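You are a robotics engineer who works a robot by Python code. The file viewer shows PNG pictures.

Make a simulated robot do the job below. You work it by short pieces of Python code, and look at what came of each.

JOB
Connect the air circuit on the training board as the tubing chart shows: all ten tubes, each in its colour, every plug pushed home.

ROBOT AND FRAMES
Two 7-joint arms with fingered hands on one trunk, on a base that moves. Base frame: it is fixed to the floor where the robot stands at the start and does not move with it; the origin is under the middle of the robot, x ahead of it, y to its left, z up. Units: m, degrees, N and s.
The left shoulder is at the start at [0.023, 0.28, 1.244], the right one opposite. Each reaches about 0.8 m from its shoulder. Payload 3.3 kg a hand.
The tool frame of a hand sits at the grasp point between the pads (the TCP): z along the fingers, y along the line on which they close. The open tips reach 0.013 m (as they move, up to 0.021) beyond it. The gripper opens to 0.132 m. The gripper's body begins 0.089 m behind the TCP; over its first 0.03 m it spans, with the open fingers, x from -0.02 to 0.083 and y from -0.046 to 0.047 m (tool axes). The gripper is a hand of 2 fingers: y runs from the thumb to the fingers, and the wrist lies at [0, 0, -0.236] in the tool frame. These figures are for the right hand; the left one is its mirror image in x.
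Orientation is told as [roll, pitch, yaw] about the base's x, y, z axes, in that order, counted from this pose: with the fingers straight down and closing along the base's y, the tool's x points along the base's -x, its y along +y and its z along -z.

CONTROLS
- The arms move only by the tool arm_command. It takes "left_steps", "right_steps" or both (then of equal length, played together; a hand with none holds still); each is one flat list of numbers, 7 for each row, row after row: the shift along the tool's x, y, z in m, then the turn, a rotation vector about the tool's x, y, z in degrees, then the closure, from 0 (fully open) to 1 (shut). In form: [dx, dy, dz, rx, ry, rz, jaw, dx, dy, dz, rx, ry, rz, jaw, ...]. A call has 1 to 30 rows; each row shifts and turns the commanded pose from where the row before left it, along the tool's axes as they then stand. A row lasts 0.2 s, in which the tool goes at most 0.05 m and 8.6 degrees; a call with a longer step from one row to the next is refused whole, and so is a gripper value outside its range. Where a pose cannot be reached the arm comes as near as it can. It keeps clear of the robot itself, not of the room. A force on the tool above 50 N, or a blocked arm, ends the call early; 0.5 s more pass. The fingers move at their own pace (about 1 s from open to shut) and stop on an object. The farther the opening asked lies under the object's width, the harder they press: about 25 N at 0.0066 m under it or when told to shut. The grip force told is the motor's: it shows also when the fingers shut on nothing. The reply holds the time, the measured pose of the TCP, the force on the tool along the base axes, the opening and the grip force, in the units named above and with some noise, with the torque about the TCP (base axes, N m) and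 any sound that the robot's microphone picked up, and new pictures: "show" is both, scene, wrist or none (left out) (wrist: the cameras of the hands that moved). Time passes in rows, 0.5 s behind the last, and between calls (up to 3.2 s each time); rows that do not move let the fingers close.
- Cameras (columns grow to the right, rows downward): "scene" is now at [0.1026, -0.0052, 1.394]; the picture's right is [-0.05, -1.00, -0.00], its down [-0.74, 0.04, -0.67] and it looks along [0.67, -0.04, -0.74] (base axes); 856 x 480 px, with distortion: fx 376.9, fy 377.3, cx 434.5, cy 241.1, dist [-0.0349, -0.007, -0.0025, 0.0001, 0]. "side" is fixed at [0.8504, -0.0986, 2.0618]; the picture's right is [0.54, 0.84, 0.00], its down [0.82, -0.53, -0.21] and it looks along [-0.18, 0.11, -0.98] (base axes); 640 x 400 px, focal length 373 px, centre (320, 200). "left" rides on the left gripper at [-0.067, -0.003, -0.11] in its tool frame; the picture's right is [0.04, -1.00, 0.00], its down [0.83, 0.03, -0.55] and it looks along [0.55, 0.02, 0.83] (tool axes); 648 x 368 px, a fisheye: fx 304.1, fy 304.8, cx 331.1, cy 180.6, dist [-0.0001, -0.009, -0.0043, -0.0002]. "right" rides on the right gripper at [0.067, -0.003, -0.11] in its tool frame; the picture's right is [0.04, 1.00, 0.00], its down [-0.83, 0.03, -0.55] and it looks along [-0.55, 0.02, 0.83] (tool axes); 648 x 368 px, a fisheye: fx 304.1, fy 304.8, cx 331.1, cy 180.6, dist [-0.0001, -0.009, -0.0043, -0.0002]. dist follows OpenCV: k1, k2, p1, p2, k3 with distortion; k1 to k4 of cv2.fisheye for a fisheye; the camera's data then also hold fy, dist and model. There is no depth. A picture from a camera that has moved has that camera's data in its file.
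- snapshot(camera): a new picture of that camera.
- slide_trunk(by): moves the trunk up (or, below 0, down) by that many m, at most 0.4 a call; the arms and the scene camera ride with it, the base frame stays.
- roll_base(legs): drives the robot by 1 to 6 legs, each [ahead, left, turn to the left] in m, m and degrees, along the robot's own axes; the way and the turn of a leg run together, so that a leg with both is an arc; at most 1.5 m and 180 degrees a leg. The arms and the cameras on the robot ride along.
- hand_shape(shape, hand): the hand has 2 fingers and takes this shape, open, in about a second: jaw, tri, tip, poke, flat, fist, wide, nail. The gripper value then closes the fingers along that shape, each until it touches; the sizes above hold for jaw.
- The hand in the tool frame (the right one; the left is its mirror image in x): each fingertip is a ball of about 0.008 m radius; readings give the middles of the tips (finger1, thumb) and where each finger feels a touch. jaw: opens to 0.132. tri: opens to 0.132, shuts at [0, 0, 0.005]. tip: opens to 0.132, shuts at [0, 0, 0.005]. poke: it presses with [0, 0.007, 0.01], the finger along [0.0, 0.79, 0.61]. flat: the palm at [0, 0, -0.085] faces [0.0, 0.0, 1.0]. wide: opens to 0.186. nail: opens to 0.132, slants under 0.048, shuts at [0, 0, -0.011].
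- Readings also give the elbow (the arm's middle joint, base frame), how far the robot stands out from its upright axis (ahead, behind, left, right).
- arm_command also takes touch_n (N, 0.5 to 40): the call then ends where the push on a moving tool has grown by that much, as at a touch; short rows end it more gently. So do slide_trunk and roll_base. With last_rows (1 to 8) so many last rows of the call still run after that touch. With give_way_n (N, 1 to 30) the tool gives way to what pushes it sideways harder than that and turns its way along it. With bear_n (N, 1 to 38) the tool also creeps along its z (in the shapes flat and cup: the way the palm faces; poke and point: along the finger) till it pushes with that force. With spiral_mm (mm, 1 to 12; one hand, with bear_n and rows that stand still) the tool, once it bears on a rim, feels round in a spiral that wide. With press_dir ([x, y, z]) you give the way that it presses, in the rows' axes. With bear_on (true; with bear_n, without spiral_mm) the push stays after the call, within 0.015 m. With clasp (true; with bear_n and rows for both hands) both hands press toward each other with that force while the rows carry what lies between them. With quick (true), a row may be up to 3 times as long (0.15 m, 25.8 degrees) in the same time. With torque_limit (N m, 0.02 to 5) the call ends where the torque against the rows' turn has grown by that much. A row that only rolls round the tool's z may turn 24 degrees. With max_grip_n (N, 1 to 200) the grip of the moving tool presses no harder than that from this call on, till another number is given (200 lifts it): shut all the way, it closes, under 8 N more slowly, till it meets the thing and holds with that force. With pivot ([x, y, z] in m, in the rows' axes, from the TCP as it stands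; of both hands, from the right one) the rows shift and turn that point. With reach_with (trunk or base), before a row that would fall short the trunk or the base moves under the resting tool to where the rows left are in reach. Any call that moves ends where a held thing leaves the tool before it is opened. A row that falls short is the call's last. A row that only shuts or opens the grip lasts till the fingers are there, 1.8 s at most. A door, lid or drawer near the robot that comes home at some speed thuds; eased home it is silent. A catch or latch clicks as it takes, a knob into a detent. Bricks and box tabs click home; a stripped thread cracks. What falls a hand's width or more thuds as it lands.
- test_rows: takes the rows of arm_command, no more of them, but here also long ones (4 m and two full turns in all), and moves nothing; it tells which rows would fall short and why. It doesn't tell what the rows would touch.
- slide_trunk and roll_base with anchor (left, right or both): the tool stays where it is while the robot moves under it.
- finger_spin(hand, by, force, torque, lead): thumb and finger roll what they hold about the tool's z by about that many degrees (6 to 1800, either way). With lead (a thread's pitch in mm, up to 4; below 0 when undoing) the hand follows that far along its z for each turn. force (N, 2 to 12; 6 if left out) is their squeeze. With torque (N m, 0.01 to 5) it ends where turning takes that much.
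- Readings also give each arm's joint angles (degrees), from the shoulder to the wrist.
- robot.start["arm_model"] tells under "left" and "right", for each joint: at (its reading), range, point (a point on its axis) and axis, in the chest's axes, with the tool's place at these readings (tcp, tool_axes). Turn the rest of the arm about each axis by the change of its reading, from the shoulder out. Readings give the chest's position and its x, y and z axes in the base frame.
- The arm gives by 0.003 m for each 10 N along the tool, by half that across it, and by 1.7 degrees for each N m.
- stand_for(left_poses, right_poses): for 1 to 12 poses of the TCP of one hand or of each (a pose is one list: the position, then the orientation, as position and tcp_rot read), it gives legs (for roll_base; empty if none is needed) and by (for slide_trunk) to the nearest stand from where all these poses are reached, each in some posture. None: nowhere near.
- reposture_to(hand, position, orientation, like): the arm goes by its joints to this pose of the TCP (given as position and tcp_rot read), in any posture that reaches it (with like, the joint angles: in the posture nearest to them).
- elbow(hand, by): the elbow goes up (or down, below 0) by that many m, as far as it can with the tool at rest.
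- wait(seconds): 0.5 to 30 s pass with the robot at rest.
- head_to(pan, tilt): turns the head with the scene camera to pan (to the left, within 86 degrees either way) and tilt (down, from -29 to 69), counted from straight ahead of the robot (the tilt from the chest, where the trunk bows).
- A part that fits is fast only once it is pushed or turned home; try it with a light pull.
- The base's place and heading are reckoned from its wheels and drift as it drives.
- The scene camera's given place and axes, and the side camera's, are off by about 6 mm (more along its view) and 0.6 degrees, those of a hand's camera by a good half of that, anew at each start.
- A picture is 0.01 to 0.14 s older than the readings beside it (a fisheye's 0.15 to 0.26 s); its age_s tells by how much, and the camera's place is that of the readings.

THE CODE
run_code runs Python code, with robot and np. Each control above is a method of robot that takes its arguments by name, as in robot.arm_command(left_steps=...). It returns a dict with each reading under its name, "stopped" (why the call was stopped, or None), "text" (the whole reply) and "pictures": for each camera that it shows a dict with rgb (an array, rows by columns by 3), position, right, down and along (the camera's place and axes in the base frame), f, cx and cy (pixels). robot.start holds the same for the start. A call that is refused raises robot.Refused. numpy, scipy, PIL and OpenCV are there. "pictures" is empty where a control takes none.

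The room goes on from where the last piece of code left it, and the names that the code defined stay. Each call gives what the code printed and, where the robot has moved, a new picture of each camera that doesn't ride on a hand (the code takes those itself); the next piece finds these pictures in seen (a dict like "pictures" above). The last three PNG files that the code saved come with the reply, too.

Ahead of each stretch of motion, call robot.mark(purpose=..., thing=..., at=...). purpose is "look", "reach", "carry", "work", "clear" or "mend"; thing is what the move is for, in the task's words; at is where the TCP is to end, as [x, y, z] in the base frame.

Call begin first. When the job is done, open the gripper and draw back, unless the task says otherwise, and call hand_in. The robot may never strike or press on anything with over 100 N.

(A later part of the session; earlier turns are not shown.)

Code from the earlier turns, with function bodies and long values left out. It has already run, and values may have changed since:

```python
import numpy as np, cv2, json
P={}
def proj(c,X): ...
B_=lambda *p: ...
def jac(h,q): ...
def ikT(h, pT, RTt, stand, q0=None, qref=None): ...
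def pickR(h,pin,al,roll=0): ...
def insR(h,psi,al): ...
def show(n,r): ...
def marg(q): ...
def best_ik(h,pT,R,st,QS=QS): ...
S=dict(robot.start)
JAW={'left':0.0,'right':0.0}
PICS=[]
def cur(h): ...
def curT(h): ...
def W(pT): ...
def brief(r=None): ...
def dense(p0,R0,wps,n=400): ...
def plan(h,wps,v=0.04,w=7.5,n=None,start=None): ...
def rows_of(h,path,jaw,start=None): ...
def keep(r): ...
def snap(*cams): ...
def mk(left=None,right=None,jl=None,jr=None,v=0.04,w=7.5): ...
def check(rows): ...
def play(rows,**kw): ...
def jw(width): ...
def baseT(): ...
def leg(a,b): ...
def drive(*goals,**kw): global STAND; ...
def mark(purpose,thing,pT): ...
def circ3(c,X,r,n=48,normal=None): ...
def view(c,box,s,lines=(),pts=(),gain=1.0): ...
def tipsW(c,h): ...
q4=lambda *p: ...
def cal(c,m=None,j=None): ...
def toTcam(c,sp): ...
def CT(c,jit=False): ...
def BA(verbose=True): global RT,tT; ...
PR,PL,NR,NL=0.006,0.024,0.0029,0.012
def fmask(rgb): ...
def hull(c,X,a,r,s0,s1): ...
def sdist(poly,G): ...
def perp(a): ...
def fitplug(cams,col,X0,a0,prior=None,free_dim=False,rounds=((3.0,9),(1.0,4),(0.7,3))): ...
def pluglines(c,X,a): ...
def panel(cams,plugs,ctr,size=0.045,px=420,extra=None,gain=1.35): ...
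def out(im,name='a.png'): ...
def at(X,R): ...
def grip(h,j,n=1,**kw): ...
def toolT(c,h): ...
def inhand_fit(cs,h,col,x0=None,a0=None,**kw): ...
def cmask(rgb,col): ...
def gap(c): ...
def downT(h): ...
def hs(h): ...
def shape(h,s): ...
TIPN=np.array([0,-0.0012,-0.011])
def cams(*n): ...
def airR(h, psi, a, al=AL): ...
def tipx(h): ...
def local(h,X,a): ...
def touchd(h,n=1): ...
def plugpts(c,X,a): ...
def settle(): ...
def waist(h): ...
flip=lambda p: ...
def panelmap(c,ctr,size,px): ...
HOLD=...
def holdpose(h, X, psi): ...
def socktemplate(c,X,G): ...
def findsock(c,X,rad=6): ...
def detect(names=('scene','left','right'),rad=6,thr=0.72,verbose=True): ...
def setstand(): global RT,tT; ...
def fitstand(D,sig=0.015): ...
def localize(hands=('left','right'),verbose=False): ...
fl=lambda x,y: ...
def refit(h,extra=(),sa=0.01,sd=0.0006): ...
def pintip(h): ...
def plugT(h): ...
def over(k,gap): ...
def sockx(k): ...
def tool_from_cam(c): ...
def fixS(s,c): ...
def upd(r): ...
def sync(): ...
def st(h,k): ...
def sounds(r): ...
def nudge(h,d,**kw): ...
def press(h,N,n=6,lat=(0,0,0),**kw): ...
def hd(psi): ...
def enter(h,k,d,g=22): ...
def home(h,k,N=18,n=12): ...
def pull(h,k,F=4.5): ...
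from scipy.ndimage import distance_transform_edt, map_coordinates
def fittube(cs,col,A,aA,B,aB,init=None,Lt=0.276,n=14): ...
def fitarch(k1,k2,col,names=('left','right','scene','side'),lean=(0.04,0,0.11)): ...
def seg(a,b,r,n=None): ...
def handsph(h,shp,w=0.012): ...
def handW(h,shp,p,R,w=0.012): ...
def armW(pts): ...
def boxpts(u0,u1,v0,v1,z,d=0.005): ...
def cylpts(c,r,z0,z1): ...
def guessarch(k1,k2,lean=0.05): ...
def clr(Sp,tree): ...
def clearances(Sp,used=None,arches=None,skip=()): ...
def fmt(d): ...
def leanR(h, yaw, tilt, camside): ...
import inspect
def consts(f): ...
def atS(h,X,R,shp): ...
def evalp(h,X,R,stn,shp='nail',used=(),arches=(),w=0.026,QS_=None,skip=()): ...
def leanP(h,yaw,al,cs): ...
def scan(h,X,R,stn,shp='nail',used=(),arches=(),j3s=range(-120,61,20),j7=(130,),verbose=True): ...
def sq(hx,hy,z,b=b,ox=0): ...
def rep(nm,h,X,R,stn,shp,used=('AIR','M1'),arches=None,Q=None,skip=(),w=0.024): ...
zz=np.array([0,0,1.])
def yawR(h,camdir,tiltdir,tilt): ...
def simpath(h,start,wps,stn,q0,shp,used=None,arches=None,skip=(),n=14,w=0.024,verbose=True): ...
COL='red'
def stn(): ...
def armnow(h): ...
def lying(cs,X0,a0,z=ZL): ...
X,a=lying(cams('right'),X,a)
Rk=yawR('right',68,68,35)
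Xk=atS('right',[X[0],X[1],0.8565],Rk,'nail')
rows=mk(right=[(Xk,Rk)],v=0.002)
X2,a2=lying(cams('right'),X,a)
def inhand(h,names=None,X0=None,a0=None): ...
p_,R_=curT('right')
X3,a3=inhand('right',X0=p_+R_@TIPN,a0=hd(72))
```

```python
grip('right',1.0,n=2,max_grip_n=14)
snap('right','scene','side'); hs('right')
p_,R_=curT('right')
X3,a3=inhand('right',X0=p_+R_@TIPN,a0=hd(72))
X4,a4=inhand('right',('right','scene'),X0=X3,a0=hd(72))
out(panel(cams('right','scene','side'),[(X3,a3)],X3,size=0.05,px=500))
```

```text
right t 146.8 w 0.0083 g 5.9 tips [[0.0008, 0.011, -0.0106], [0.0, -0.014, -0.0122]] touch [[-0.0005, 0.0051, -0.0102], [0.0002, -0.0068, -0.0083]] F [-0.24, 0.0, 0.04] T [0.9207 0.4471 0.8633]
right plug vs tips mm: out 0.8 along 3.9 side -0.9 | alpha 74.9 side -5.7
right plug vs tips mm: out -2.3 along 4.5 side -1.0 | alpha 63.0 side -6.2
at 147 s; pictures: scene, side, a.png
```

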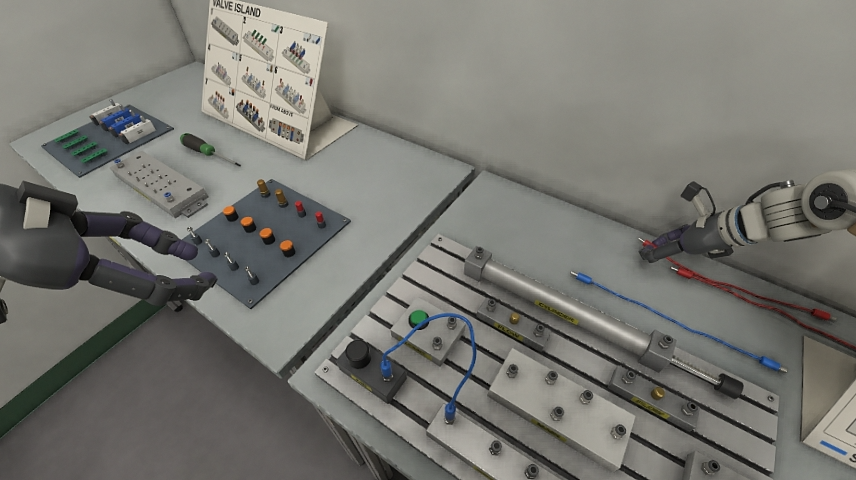

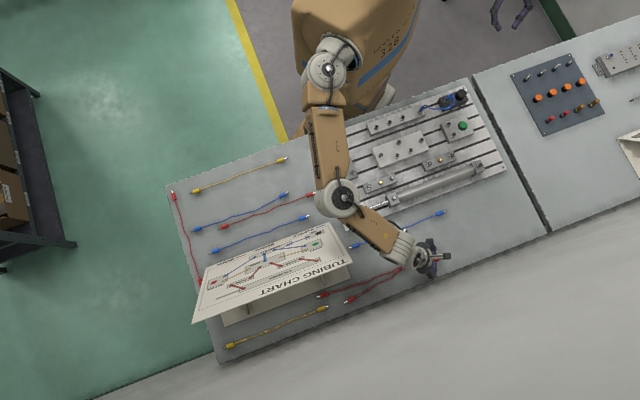

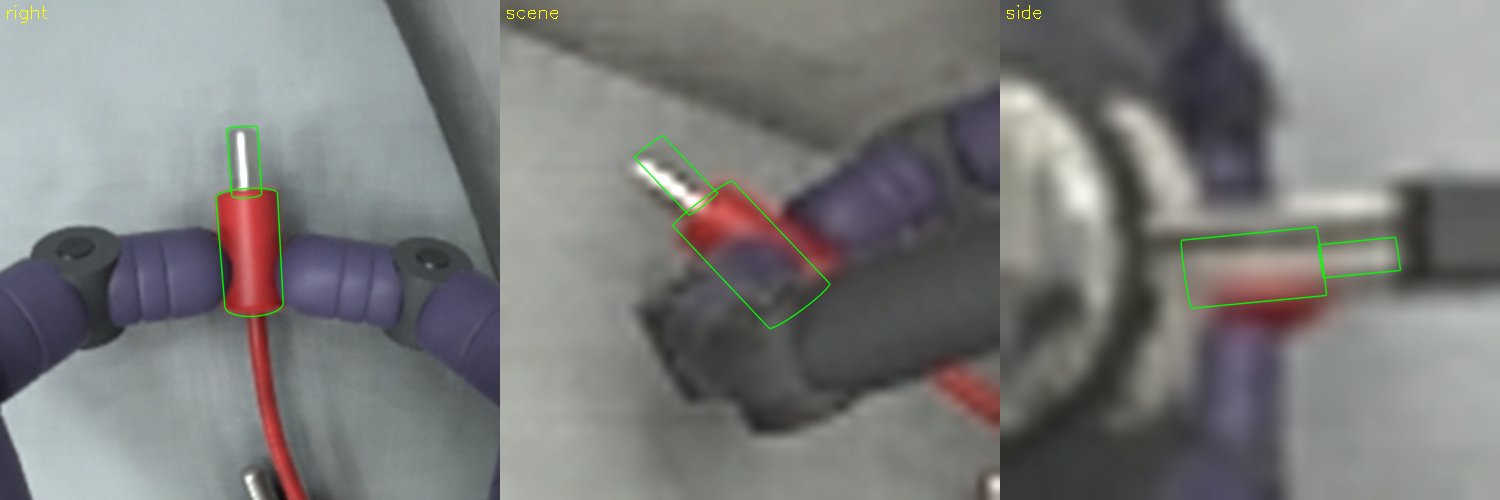

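```python
for i in (55,56,57,58,60,68,76,82,85,103,107):
    s=PICS[i]['S']; print(i,s['time'],s['right_shape'],s['right_finger_force'],s['right_grip_width'],s['right_fingertips'],s.get('right_touch'))
print(S['text'])
```

```text
55 44.3 nail 5.9 0.009 [[0.0, 0.011, -0.0122], [0.0002, -0.0139, -0.0121]] [[0.0004, 0.005, -0.0098], [-0.0001, -0.0079, -0.0107]]
56 47.9 nail 14.4 0.0076 [[-0.0001, 0.0104, -0.0126], [0.0008, -0.0126, -0.0116]] [[0.0005, 0.0045, -0.011], [0.0001, -0.0086, -0.0111]]
57 47.9 nail 14.4 0.0076 [[-0.0001, 0.0104, -0.0126], [0.0008, -0.0126, -0.0116]] [[0.0005, 0.0045, -0.011], [0.0001, -0.0086, -0.0111]]
58 47.9 nail 14.4 0.0076 [[-0.0001, 0.0104, -0.0126], [0.0008, -0.0126, -0.0116]] [[0.0005, 0.0045, -0.011], [0.0001, -0.0086, -0.0111]]
60 50.5 nail 14.0 0.0076 [[-0.0001, 0.0104, -0.0126], [0.0008, -0.0126, -0.0116]] [[0.0006, 0.0053, -0.0111], [0.0001, -0.008, -0.0116]]
68 54.8 nail 13.3 0.0076 [[-0.0001, 0.0104, -0.0126], [0.0008, -0.0126, -0.0116]] [[-0.0007, 0.0046, -0.0109], [-0.001, -0.0071, -0.0109]]
76 57.3 nail 14.0 0.0076 [[-0.0001, 0.0104, -0.0126], [0.0008, -0.0126, -0.0116]] [[-0.0007, 0.0045, -0.0105], [0.0004, -0.0077, -0.0106]]
82 62.3 nail 14.2 0.0076 [[-0.0001, 0.0104, -0.0126], [0.0008, -0.0126, -0.0116]] [[0.0001, 0.0055, -0.0115], [-0.0003, -0.0085, -0.0112]]
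85 66.7 nail 13.8 0.0076 [[-0.0001, 0.0104, -0.0126], [0.0008, -0.0126, -0.0116]] [[-0.0001, 0.0054, -0.0113], [0.0003, -0.0071, -0.0114]]
103 76.2 nail 15.7 0.0104 [[0.0005, 0.0115, -0.0122], [0.0003, -0.0118, -0.0127]] [[0.0004, 0.0064, -0.0102], [0.0009, -0.0071, -0.0118]]
107 83.5 nail 15.8 0.0089 [[-0.0001, 0.0113, -0.0119], [-0.0003, -0.0128, -0.0111]] [[0.0002, 0.0052, -0.0112], [0.0001, -0.0064, -0.0112]]
time: 146.8
left_position: [0.5412, 0.7354, 1.1095]
left_tcp_rot: [0.2, 37.9, 153.7]
left_contact_force: [-1.0, -0.3, 0.0]
left_mean force: [0.02, -0.23, 0.64]
left_torque: [-0.03, 0.0, 0.01]
left_grip_width: 0.0291
left_finger_force: 0.2
left_shape: jaw
left_fingertips: [[-0.0004, 0.0231, 0.006], [-0.0001, -0.0232, 0.0049]]
left_joint angles: [120.3, 67.7, -89.5, 144.2, -63.1, 9.0, 36.3]
left_elbow: [0.2257, 0.9583, 1.3129]
right_position: [0.992, 0.2288, 0.8646]
right_tcp_rot: [-0.2, 35.1, -124.6]
right_contact_force: [0.0, -1.2, -0.8]
right_mean force: [-0.24, 0.0, 0.04]
right_torque: [0.0, -0.01, -0.01]
right_grip_width: 0.0083
right_finger_force: 5.9
right_shape: nail
right_fingertips: [[0.0008, 0.011, -0.0106], [0.0, -0.014, -0.0122]]
right_touch: [[-0.0005, 0.0051, -0.0102], [0.0002, -0.0068, -0.0083]]
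right_joint angles: [74.1, 54.9, -93.8, 60.9, -37.6, 14.5, 158.7]
right_elbow: [0.7031, 0.0314, 1.1882]
right joints allow a turn about the tool's z of: [280.0, -360.0]
trunk travel left (down, up): [-0.525, 0.235]
robot x, y, heading: [0.3123, 0.4042, 23.6]
stands out: [0.572, 0.305, 0.597, 0.564]
chest position: [0.3204, 0.4102, 1.2438]
chest axes: [[0.9155, 0.4019, -0.0178], [-0.402, 0.9157, 0.0004], [0.0164, 0.0068, 0.9998]]
head pan, tilt: [-3.0, 47.4]
at 147 s; pictures: none, as the robot has not moved
```

```python
p_,R_=curT('right')
wps=[(np.array([0.917,0.44,0.95]),yawR('right',72,66,35)),(np.array([0.915,0.37,1.06]),yawR('right',90,62,36)),(np.array([0.912,0.29,1.16]),yawR('right',115,60,36))]
q=simpath('right',curT('right'),wps,stn(),S['right_joint angles'],'nail',n=8,w=0.01)
rows=mk(right=wps,v=0.022,w=4); print(len(rows['right'])); check(rows)
```

```text
[0.921 0.447 0.863] e0.000 [ 61  50 -62  51 -54   5 141] | H wall 18 chart 149 board 121 plugs 145 tubes 391 | A wall 53 chart 46 board 157 plugs 164 tubes 354
[0.918 0.444 0.916] e0.000 [ 59  51 -43  58 -67  -7 137] | H wall 21 chart 136 board 139 plugs 151 tubes 378 | A wall 58 chart 43 board 189 plugs 197 tubes 357
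[0.917 0.436 0.964] e0.000 [ 62  54 -38  63 -75 -10 138] | H wall 22 chart 123 board 158 plugs 162 tubes 376 | A wall 63 chart 61 board 206 plugs 234 tubes 361
[0.916 0.41  1.009] e0.000 [ 67  59 -41  68 -79  -6 136] | H wall 23 chart 103 board 183 plugs 179 tubes 389 | A wall 68 chart 75 board 237 plugs 267 tubes 365
[0.915 0.377 1.051] e0.000 [ 76  66 -47  70 -82  -1 129] | H wall 25 chart 93 board 210 plugs 206 tubes 414 | A wall 72 chart 81 board 272 plugs 289 tubes 365
[0.914 0.348 1.09 ] e0.000 [ 90  70 -61  70 -84   5 120] | H wall 27 chart 89 board 237 plugs 239 tubes 442 | A wall 76 chart 104 board 297 plugs 300 tubes 365
[0.913 0.319 1.126] e0.000 [114  71 -87  67 -84  14 110] | H wall 31 chart 90 board 266 plugs 276 tubes 473 | A wall 78 chart 135 board 308 plugs 307 tubes 365
[0.912 0.29  1.16 ] e0.000 [ 136   69 -112   62  -84   23   97] | H wall 35 chart 78 board 294 plugs 312 tubes 507 | A wall 80 chart 167 board 313 plugs 307 tubes 365
18
18 rows: every row is in reach
right fingertips at the last pose, as now bent (base frame): [[0.954, 0.074, 1.175], [0.932, 0.071, 1.163]]
at 147 s; pictures: scene, side
```

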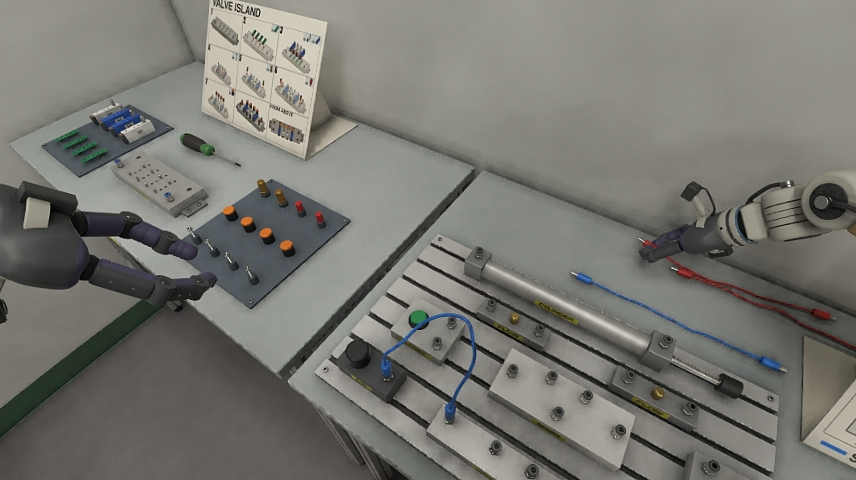

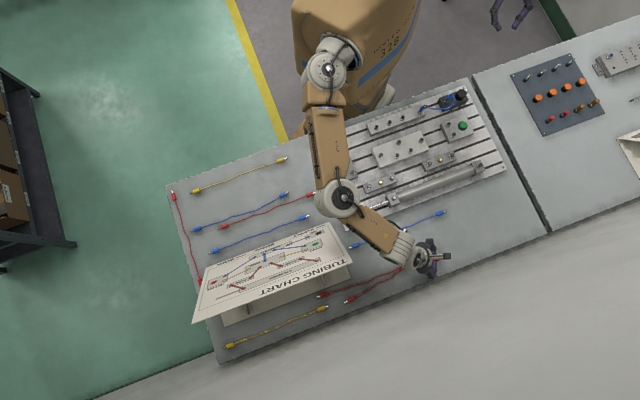

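```python
mark('carry','red tube',wps[-1][0])
play(rows,max_grip_n=14); settle(); snap('right','scene','side'); hs('right'); brief()
p_,R_=curT('right')
X3,a3=inhand('right',X0=p_+R_@TIPN,a0=R_@np.array([0.9,0,0.42]))
out(panel(cams('right','scene','side'),[(X3,a3)],X3,size=0.05,px=500))
```

```text
right t 152.1 w 0.0068 g 6.5 tips [[0.0008, 0.011, -0.0106], [0.0, -0.0128, -0.0126]] touch [[0.0, 0.0049, -0.0061], [0.0011, -0.0072, -0.0069]] F [0.13, -0.04, -0.23] T [0.9112 0.2889 1.1603]
t 152.1 stopped: None
left T [0.3756 0.8456 1.1108] z [ 0.6  -0.15 -0.79] F [0.2, -0.1, -0.6] w 0.0291 g 0.1 q [120  68 -90 144 -63   9  36]
right T [0.9112 0.2889 1.1603] z [ 0.3   0.51 -0.81] F [0.4, 0.0, 0.3] w 0.0068 g 6.5 q [ 137   72 -111   65  -85   21   98]
right plug vs tips mm: out 3.6 along 3.3 side -0.8 | alpha 87.2 side -1.2
at 152 s; pictures: scene, side, a.png
```

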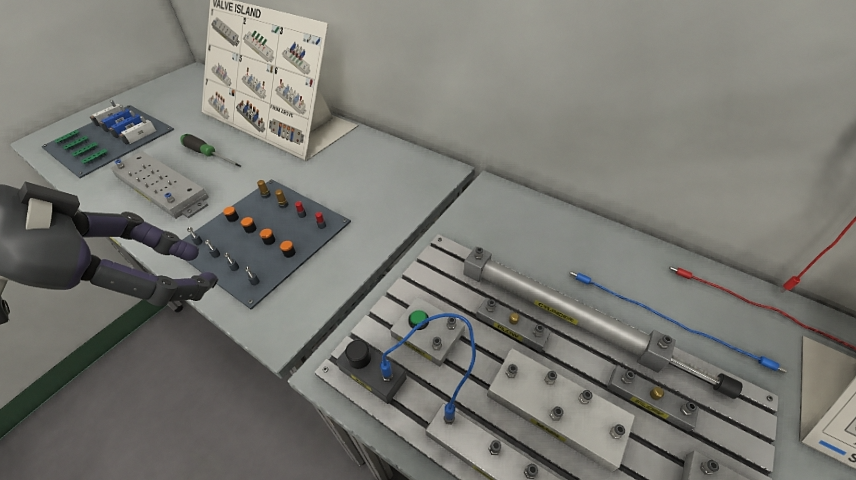

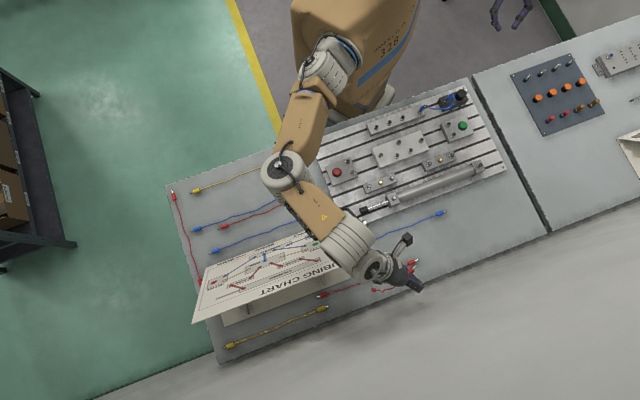

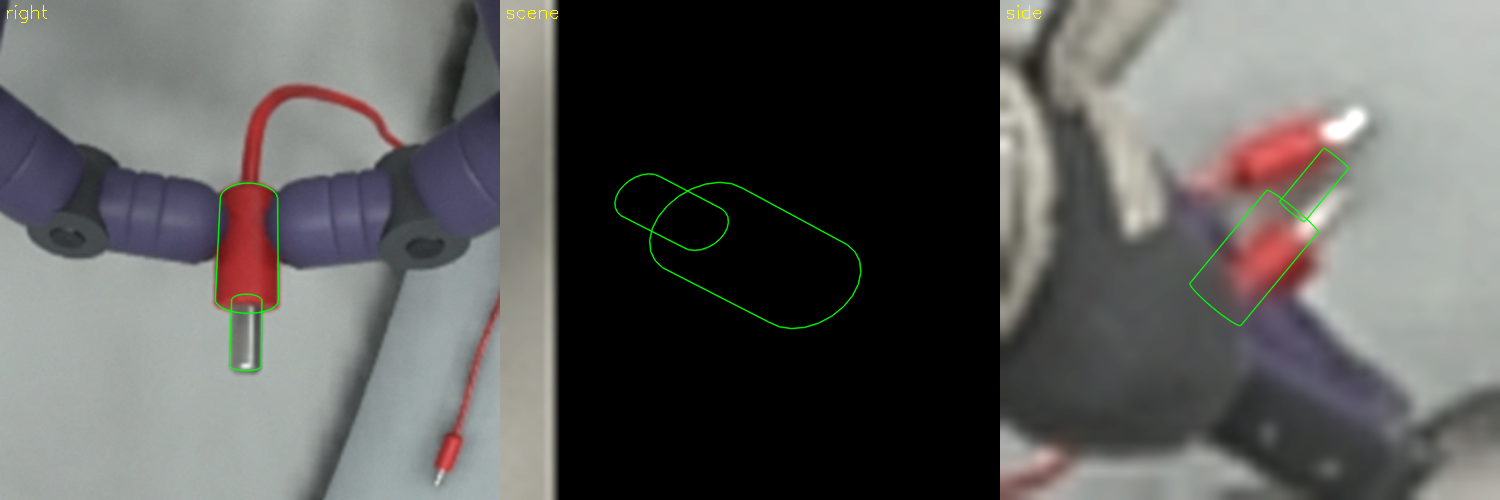

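```python
upd(robot.wait(seconds=1.0)); snap('right'); hs('right')
X3,a3=inhand('right',X0=X3,a0=a3)
c=CT(P['right']); uv=proj(c,X3[None])[0]
out(view(c,(uv[0]-60,uv[1]-45,uv[0]+60,uv[1]+45),8,gain=1.8))
```

```text
right t 153.1 w 0.0068 g 6.4 tips [[0.0008, 0.011, -0.0106], [0.0, -0.0128, -0.0126]] touch [[0.0006, 0.0045, -0.0055], [0.0003, -0.0072, -0.007]] F [-0.06, 0.24, -0.3] T [0.9112 0.289  1.1603]
right plug vs tips mm: out 3.6 along 3.3 side -0.8 | alpha 87.3 side -1.2
at 153 s; pictures: scene, side, a.png
```

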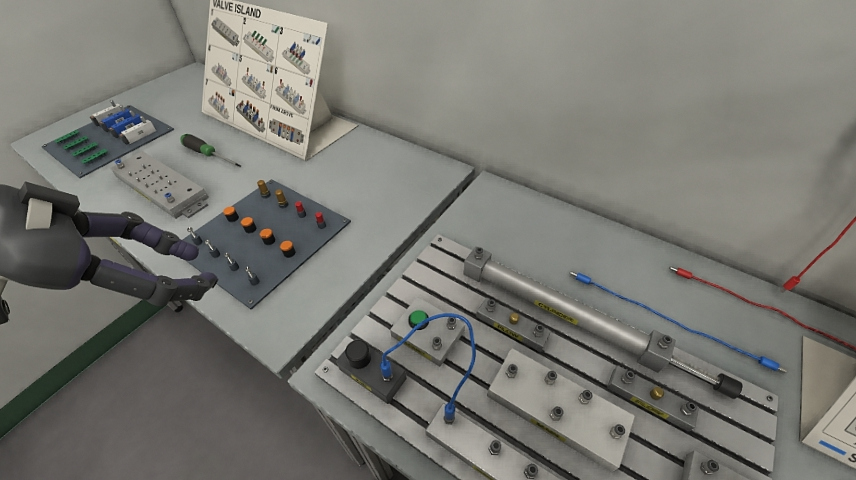

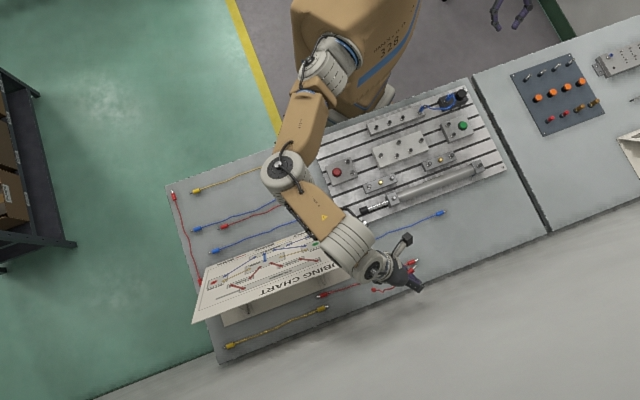

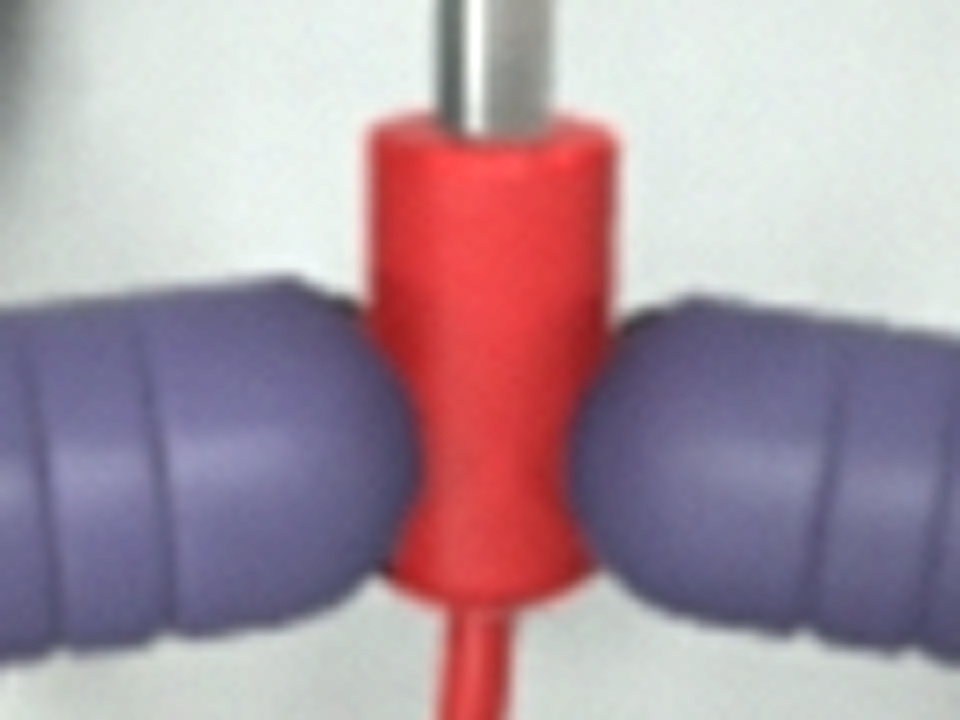

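```python
mark('carry','red tube',curT('right')[0]+0.08*zz)
upd(robot.slide_trunk(by=0.08)); brief(); hs('right')
wr=[(np.array([0.84,0.42,1.245]),yawR('right',160,68,31)),(np.array([0.75,0.58,1.245]),yawR('right',220,82,26)),(np.array([0.68,0.69,1.235]),insR('right',92,22))]
wl=[(np.array([0.48,0.845,1.13]),insR('left',-18,38)),(np.array([0.585,0.80,1.015]),insR('left',-22,38))]
q=simpath('right',curT('right'),wr,stn(),S['right_joint angles'],'nail',n=5,w=0.01)
q=simpath('left',curT('left'),wl,stn(),S['left_joint angles'],'jaw',n=4,w=0.03)
rows=mk(right=wr,left=wl,v=0.025,w=6.5); print(len(rows['right'])); check(rows)
```

```text
t 154.6 stopped: None
left T [0.3744 0.8458 1.19  ] z [ 0.6  -0.15 -0.79] F [-0.6, -0.1, 0.2] w 0.0291 g 0.0 q [ 91  63 -52 144 -80  10  37]
right T [0.9123 0.2898 1.2407] z [ 0.29  0.51 -0.81] F [-0.1, 0.6, -1.0] w 0.0068 g 6.7 q [ 138   70 -114   64  -84   23   97]
right t 154.6 w 0.0068 g 6.7 tips [[0.0008, 0.011, -0.0106], [0.0, -0.0128, -0.0126]] touch [[0.0013, 0.0049, -0.0046], [0.0, -0.0064, -0.0057]] F [-0.1, 0.6, -1.0] T [0.9123 0.2898 1.2407]
[0.912 0.29  1.241] e0.000 [ 136   69 -113   61  -84   23   96] | H wall 35 chart 140 board 368 plugs 377 tubes 538 | A wall 80 chart 248 board 388 plugs 383 tubes 414
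[0.849 0.404 1.245] e0.000 [ 128   63 -100   84  -84   19   87] | H wall 106 chart 201 board 355 plugs 343 tubes 450 | A wall 122 chart 272 board 388 plugs 383 tubes 414
[0.788 0.513 1.245] e0.000 [124  48 -96  89 -80  20  68] | H wall 156 chart 295 board 349 plugs 344 tubes 364 | A wall 163 chart 286 board 388 plugs 383 tubes 414
[0.732 0.61  1.244] e0.000 [123  31 -97  82 -77  24  40] | H wall 200 chart 393 board 343 plugs 339 tubes 302 | A wall 200 chart 324 board 388 plugs 383 tubes 414
[0.68  0.69  1.235] e0.000 [ 123   12 -103   68  -72   30    7] | H wall 239 chart 452 board 336 plugs 319 tubes 262 | A wall 240 chart 382 board 388 plugs 383 tubes 401
[0.374 0.846 1.19 ] e0.000 [ 95  64 -58 143 -77  10  36] | H wall 594 chart 774 board 278 plugs 282 tubes 260 | A wall 689 chart 877 board 457 plugs 461 tubes 439
[0.459 0.845 1.145] e0.000 [ 88  50 -68 125 -72  -4  22] | H wall 509 chart 723 board 225 plugs 232 tubes 204 | A wall 603 chart 841 board 390 plugs 395 tubes 369
[0.528 0.835 1.087] e0.000 [ 80  38 -72 107 -66 -11   7] | H wall 439 chart 675 board 178 plugs 190 tubes 157 | A wall 532 chart 784 board 320 plugs 327 tubes 299
[0.585 0.8   1.015] e0.000 [ 71  25 -74  90 -58 -17  -7] | H wall 381 chart 613 board 122 plugs 146 tubes 108 | A wall 473 chart 714 board 238 plugs 245 tubes 214
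26
26 rows: every row is in reach
left fingertips at the last pose, as now bent (base frame): [[0.728, 0.625, 1.011], [0.753, 0.663, 1.012]]
right fingertips at the last pose, as now bent (base frame): [[0.796, 0.516, 1.244], [0.82, 0.512, 1.245]]
at 155 s; pictures: scene, side
```

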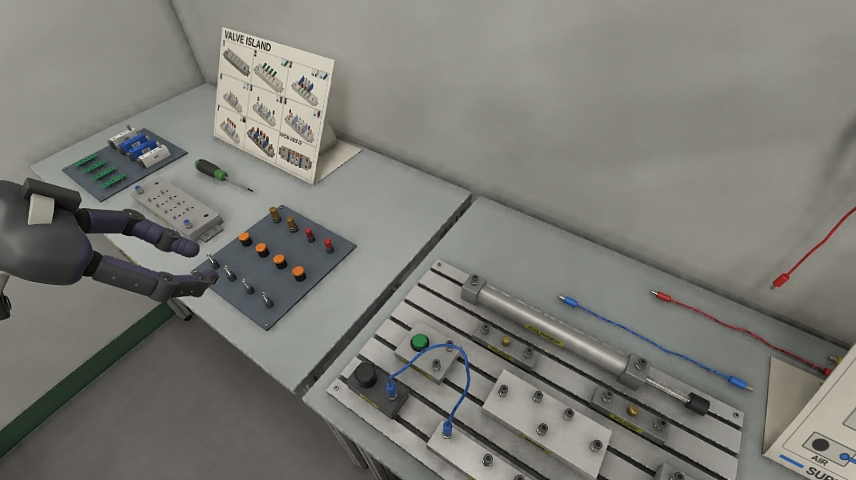

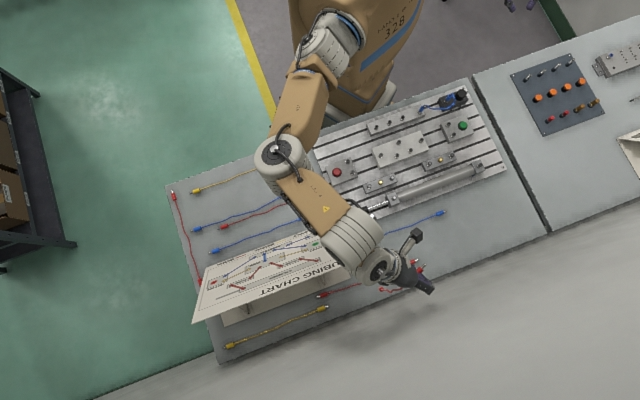

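```python
mark('carry','red tube',wr[-1][0])
play(rows); upd(robot.wait(seconds=1.0)); snap('left','right','scene','side'); hs('right'); brief()
out(np.hstack([P['left']['rgb'][::-1,::-1],P['right']['rgb'][::-1,::-1]]))
```

```text
right t 163.9 w 0.0068 g 6.1 tips [[0.0008, 0.011, -0.0106], [0.0, -0.0128, -0.0126]] touch [[0.0007, 0.005, -0.005], [0.0002, -0.0073, -0.0047]] F [-0.03, 0.0, -0.26] T [0.6803 0.6918 1.2323]
t 163.9 stopped: None
left T [0.5851 0.8012 1.0145] z [ 0.57 -0.23 -0.78] F [-0.6, 0.0, -0.1] w 0.0291 g 0.0 q [ 74  27 -80  93 -53 -16  -3]
right T [0.6803 0.6918 1.2323] z [-0.01  0.37 -0.93] F [0.3, 0.3, -0.3] w 0.0068 g 6.1 q [ 131   12 -119   78  -54   38   20]
at 164 s; pictures: scene, side, a.png
```

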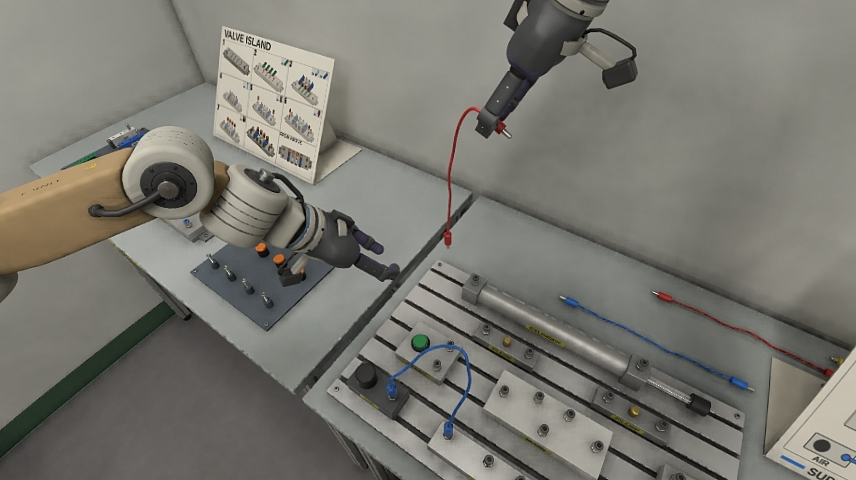

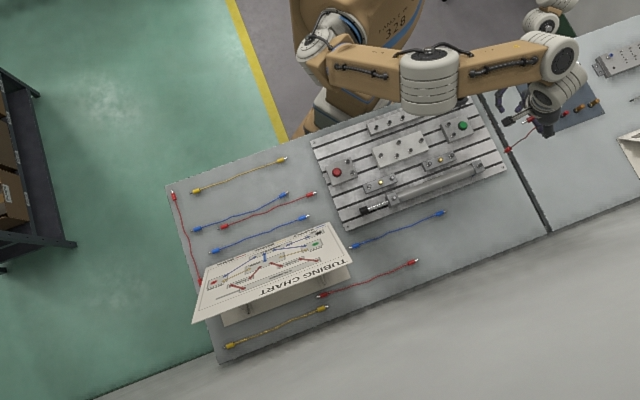

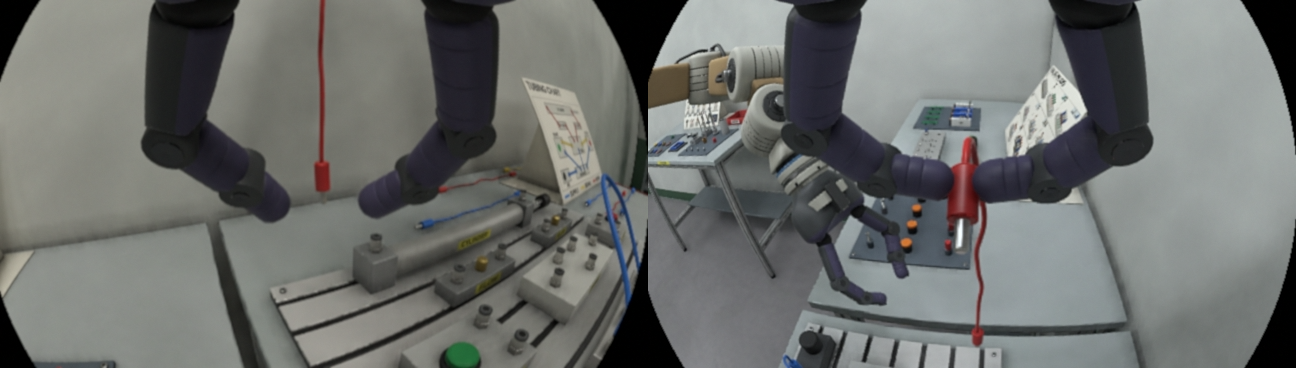

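```python
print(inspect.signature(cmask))
def findhang(cs,X0,rad=0.05,step=0.002,a0=(0,0,-1.)):
    g=np.arange(-rad,rad+1e-9,step); G=np.stack(np.meshgrid(g,g,g,indexing='ij'),-1).reshape(-1,3)+X0
    sc=np.zeros(len(G))
    for c in cs:
        m=cmask(c['rgb'],COL)>0.3
        dt=cv2.GaussianBlur(distance_transform_edt(m).astype(np.float32),(0,0),0.6)
        uv=proj(c,G); rp=PR*c['f']/np.linalg.norm(G-c['position'],axis=1)
        sc+=np.minimum(map_coordinates(dt,[uv[:,1],uv[:,0]],order=1,mode='constant')/rp,0.85)
    top=G[sc>=sc.max()-0.08]; X=top.mean(0)
    return fitplug(cs,COL,X,np.array(a0,float))[:2]
localize()
cs=cams('left','right','scene')
Xh,ah=findhang(cs,np.array([0.68,0.77,1.0])); print(Xh,ah)
out(panel(cs,[(Xh,ah)],Xh,size=0.04,px=400))
```

```text
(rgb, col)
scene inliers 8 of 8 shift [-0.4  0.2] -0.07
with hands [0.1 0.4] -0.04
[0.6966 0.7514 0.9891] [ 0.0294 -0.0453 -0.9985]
at 164 s; pictures: a.png
```

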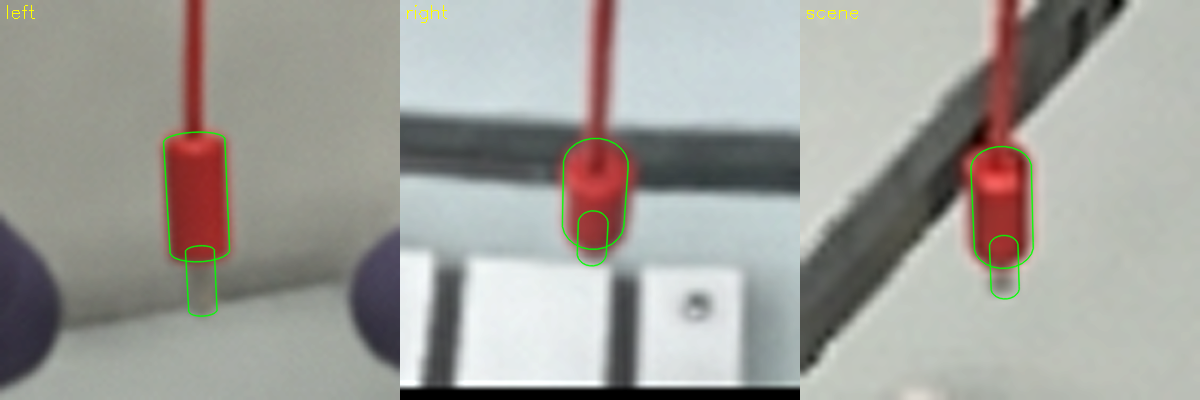

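```python
def tipT(h):
    p,R=curT(h); return p+R@np.mean(S[h+'_fingertips'],0)
Rg,n_=airR('left',-24,ah)
Xg=atS('left',Xh,Rg,'jaw')
mark('reach','free plug of the red tube',Xg)
rows=mk(left=[(Xg-0.035*n_,Rg),(Xg-0.012*n_,Rg),(Xg,Rg)],jl=jw(0.023),v=0.02,w=5); print(len(rows['left']))
play(rows); settle(); snap('left','right','scene','side')
cs=cams('left','right','scene')
Xh,ah=fitplug(cs,COL,Xh,ah)[:2]; local('left',Xh,ah)
for pair in (('left','right'),('left','scene'),('left',)):
    local('left',*fitplug(cams(*pair),COL,Xh,ah)[:2])
out(panel(cs,[(Xh,ah)],Xh,size=0.04,px=450,extra=tipx('left')))
```

```text
8
left plug vs tips mm: out -2.7 along -0.3 side 0.1 | alpha 38.9 side -0.2
left plug vs tips mm: out -2.7 along -0.3 side 0.1 | alpha 39.4 side -0.3
left plug vs tips mm: out -5.3 along -1.6 side 0.0 | alpha 34.7 side -0.1
left plug vs tips mm: out -7.3 along -3.2 side -0.1 | alpha 29.7 side 0.2
at 167 s; pictures: scene, side, a.png
```

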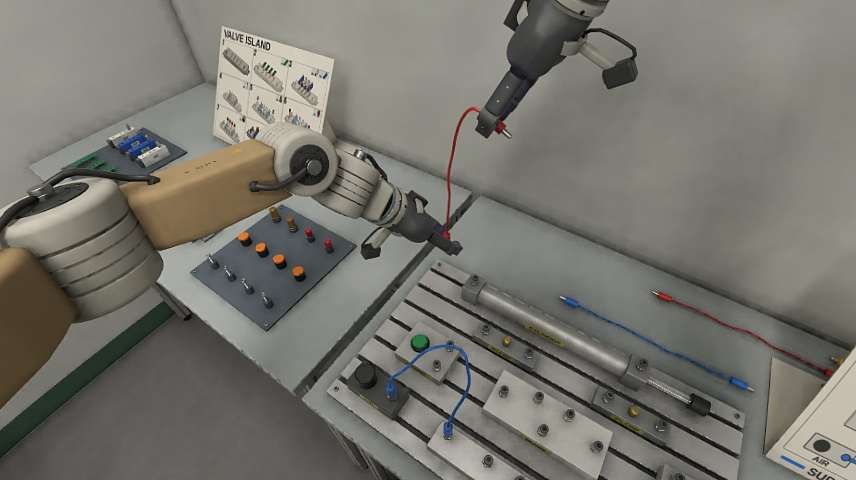

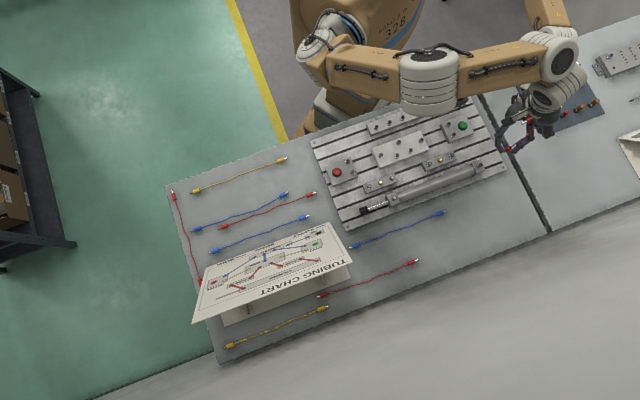

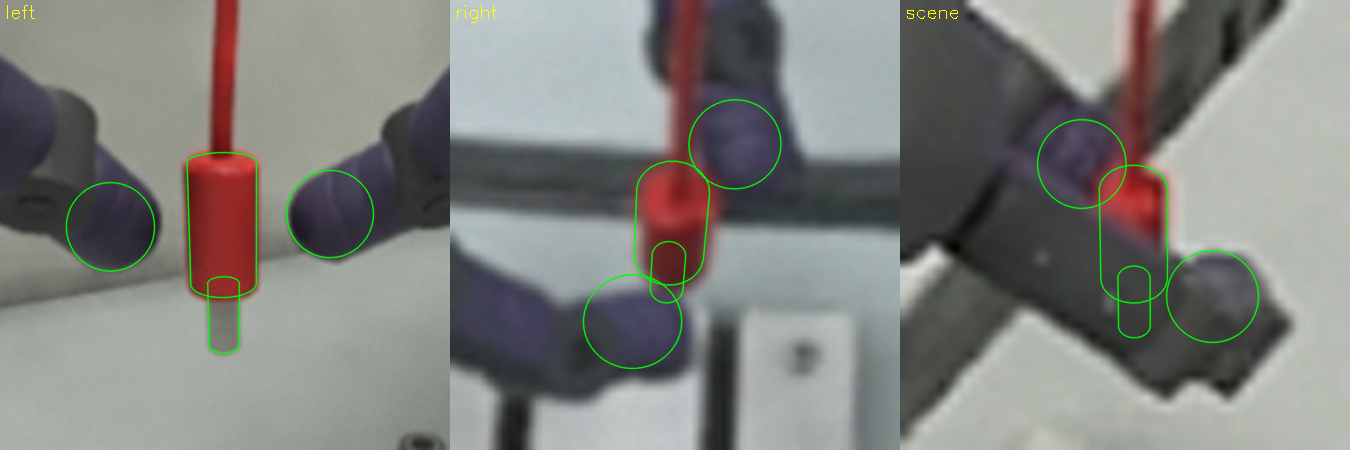

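```python
nudge('left',-0.0033*n_)
grip('left',1.0,n=2,max_grip_n=16); settle(); touchd('left'); hs('left')
snap('left','right','scene')
cs=cams('left','right','scene')
Xh,ah=fitplug(cs,COL,Xh,ah)[:2]; local('left',Xh,ah)
out(panel(cs,[(Xh,ah)],Xh,size=0.04,px=450,extra=tipx('left')))
```

```text
left touch out mm [-1.9 -0.7] tips apart 22.9 w 0.0093
left t 169.8 w 0.0093 g 16.4 tips [[0.0004, 0.0112, 0.0054], [-0.0001, -0.0117, 0.0036]] touch [[-0.0008, 0.0068, 0.0039], [-0.0009, -0.0056, 0.0035]] F [-0.52, 0.26, -0.29] T [0.6906 0.7542 0.9915]
left plug vs tips mm: out 0.0 along -0.8 side 0.5 | alpha 39.5 side -0.0
at 170 s; pictures: scene, side, a.png
```

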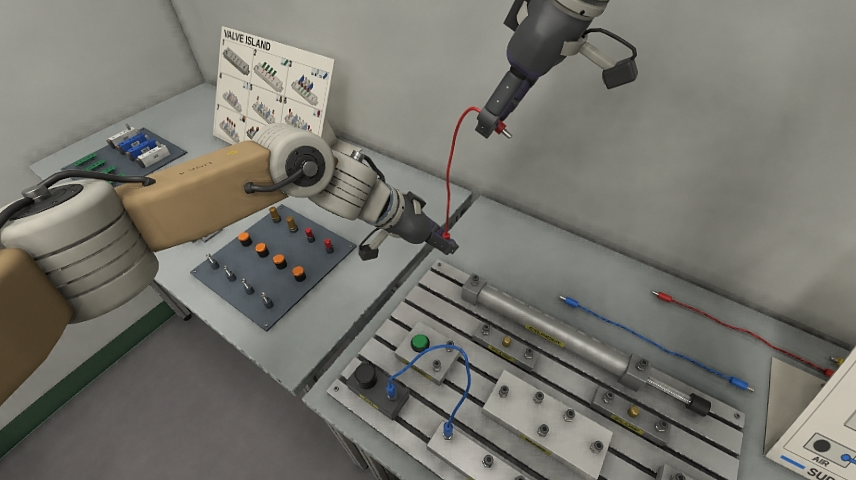

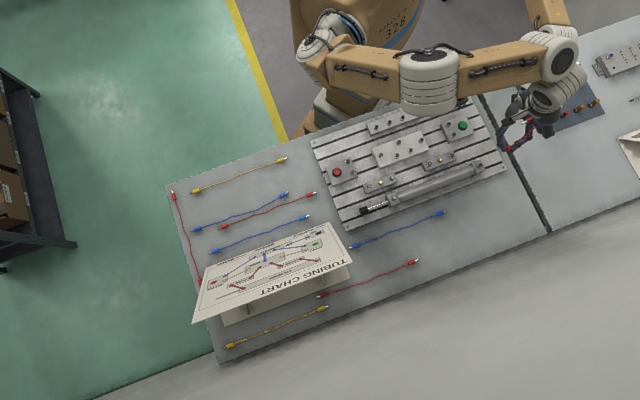

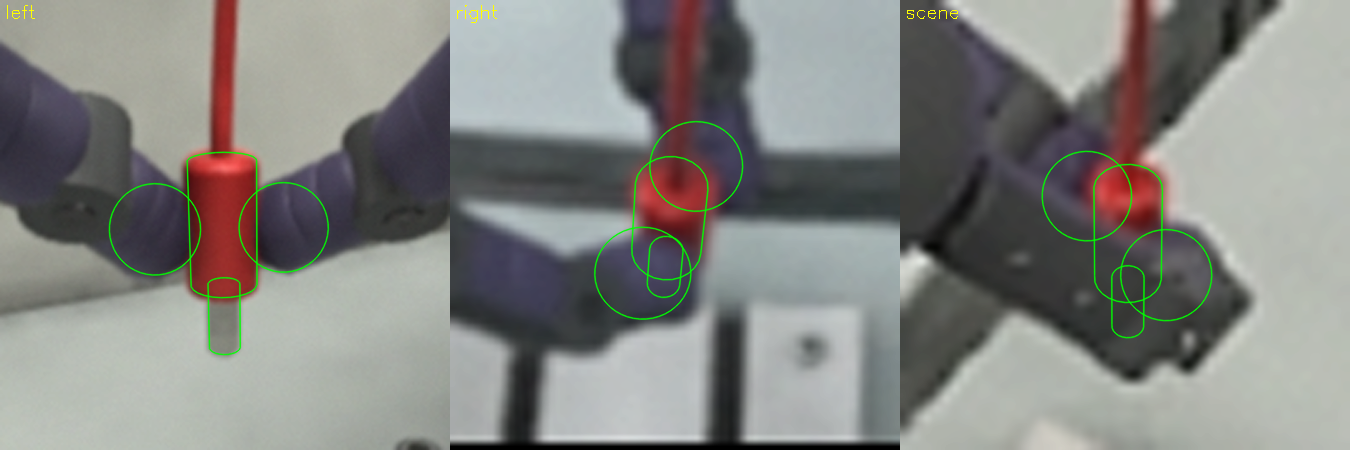

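```python
r=robot.snapshot(camera='left'); print([k for k in r])
def touchavg(h,n=3,al=38):
    o=[]
    for i in range(n):
        if i: settle()
        sx=1 if h=='right' else -1
        nn=np.array([-sx*np.cos(np.radians(al)),0,np.sin(np.radians(al))])
        t=np.array(S[h+'_touch'],float); f=np.array(S[h+'_fingertips'],float)
        o.append((t-f)@nn*1e3)
    print(h,'touch out',np.round(o,1).tolist(),'mean %.1f'%np.mean(o),'apart %.1f'%((f[0,1]-f[1,1])*1e3),'g',S[h+'_finger_force'])
    return np.mean(o)
touchavg('left',3)
```

```text
['stopped', 'text', 'taken', 'pictures']
left touch out [[-1.9, -0.7], [-2.0, -1.0], [-2.2, -1.5]] mean -1.5 apart 22.9 g 16.5
at 171 s; pictures: scene, side
```

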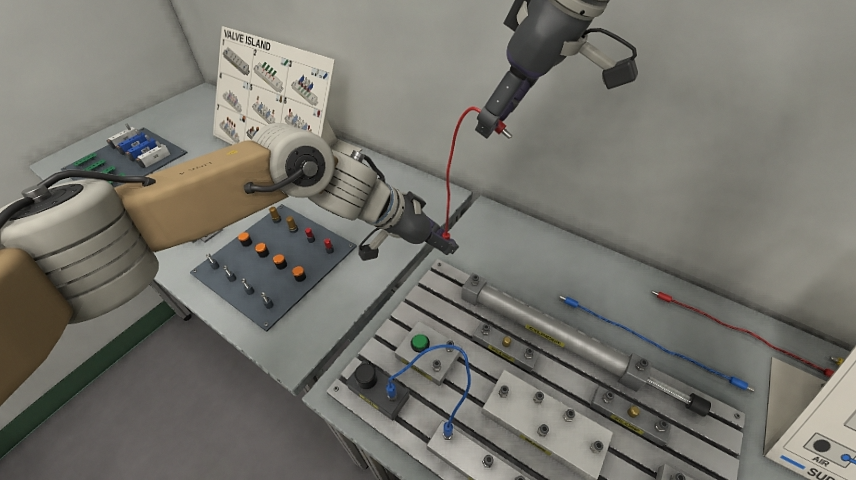

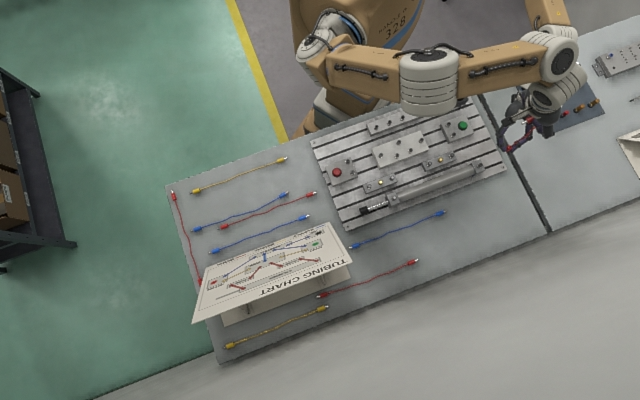

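```python
def sizefit(h,X0,a0):
    a0=np.array(a0,float)
    return fitplug(cams(h),COL,X0,a0,prior=lambda X,a:(a-a0)/0.003)[:2]
snap('left'); local('left',*sizefit('left',Xh,ah))
mark('mend','free plug of the red tube',curT('left')[0]-0.003*n_)
p_,R_=curT('left')
grip('left',jw(0.019),n=1)
settle(); snap('left','right','scene')
Xs,as_=sizefit('left',Xh,ah); local('left',Xs,as_)
X2,a2=fitplug(cams('left','right','scene'),COL,Xh,ah)[:2]; local('left',X2,a2)
```

```text
left plug vs tips mm: out -2.5 along -1.7 side 0.4 | alpha 39.5 side -0.0
left plug vs tips mm: out -3.7 along -1.3 side 0.3 | alpha 39.4 side -0.1
left plug vs tips mm: out -0.4 along -0.1 side 0.4 | alpha 39.0 side -0.4
at 172 s; pictures: scene, side
```

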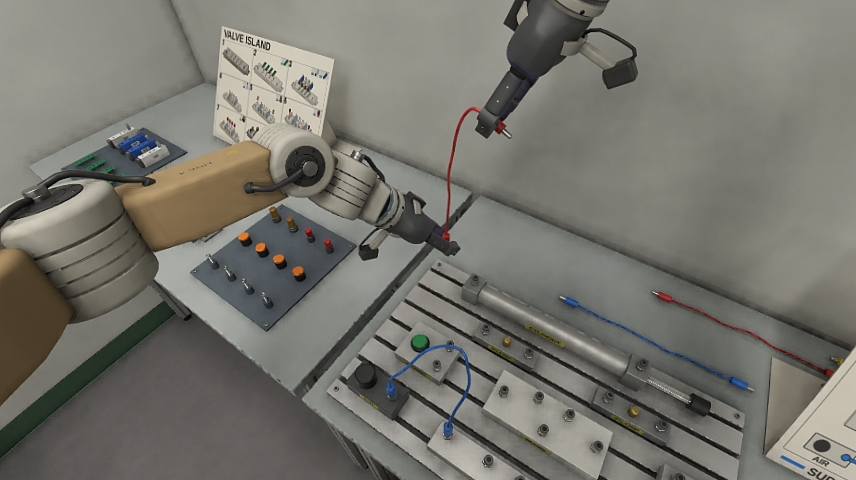

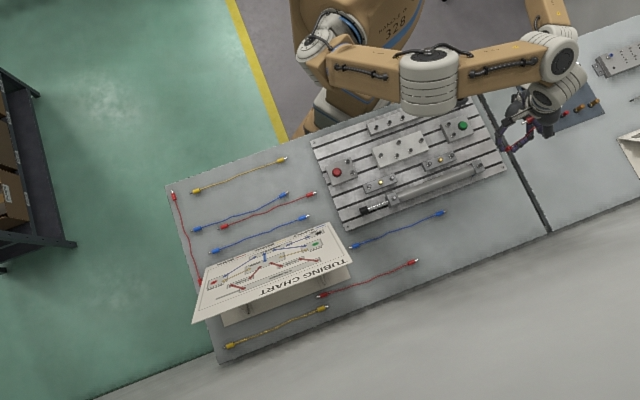

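```python
nudge('left',-0.0037*n_+0.0008*zz)
snap('left'); local('left',*sizefit('left',Xh,ah))
grip('left',1.0,n=2,max_grip_n=16); touchavg('left',2)
snap('left','right','scene'); Xs,as_=sizefit('left',Xh,ah); local('left',Xs,as_)
def sethold(h,X,a):
    p,R=curT(h); HOLD[h]=(R.T@(X-p),R.T@a); print(h,'HOLD',HOLD[h][0].round(4),HOLD[h][1].round(3))
sethold('left',Xs,as_)
```

```text
left plug vs tips mm: out 0.6 along -0.5 side 0.9 | alpha 39.5 side -0.1
left touch out [[1.0, 1.5], [1.8, 2.2]] mean 1.6 apart 23.6 g 14.9
left plug vs tips mm: out 2.9 along -0.0 side -0.7 | alpha 39.5 side -0.2
left HOLD [0.0019 0.     0.0059] [-0.637 -0.003  0.771]
at 175 s; pictures: scene, side
```

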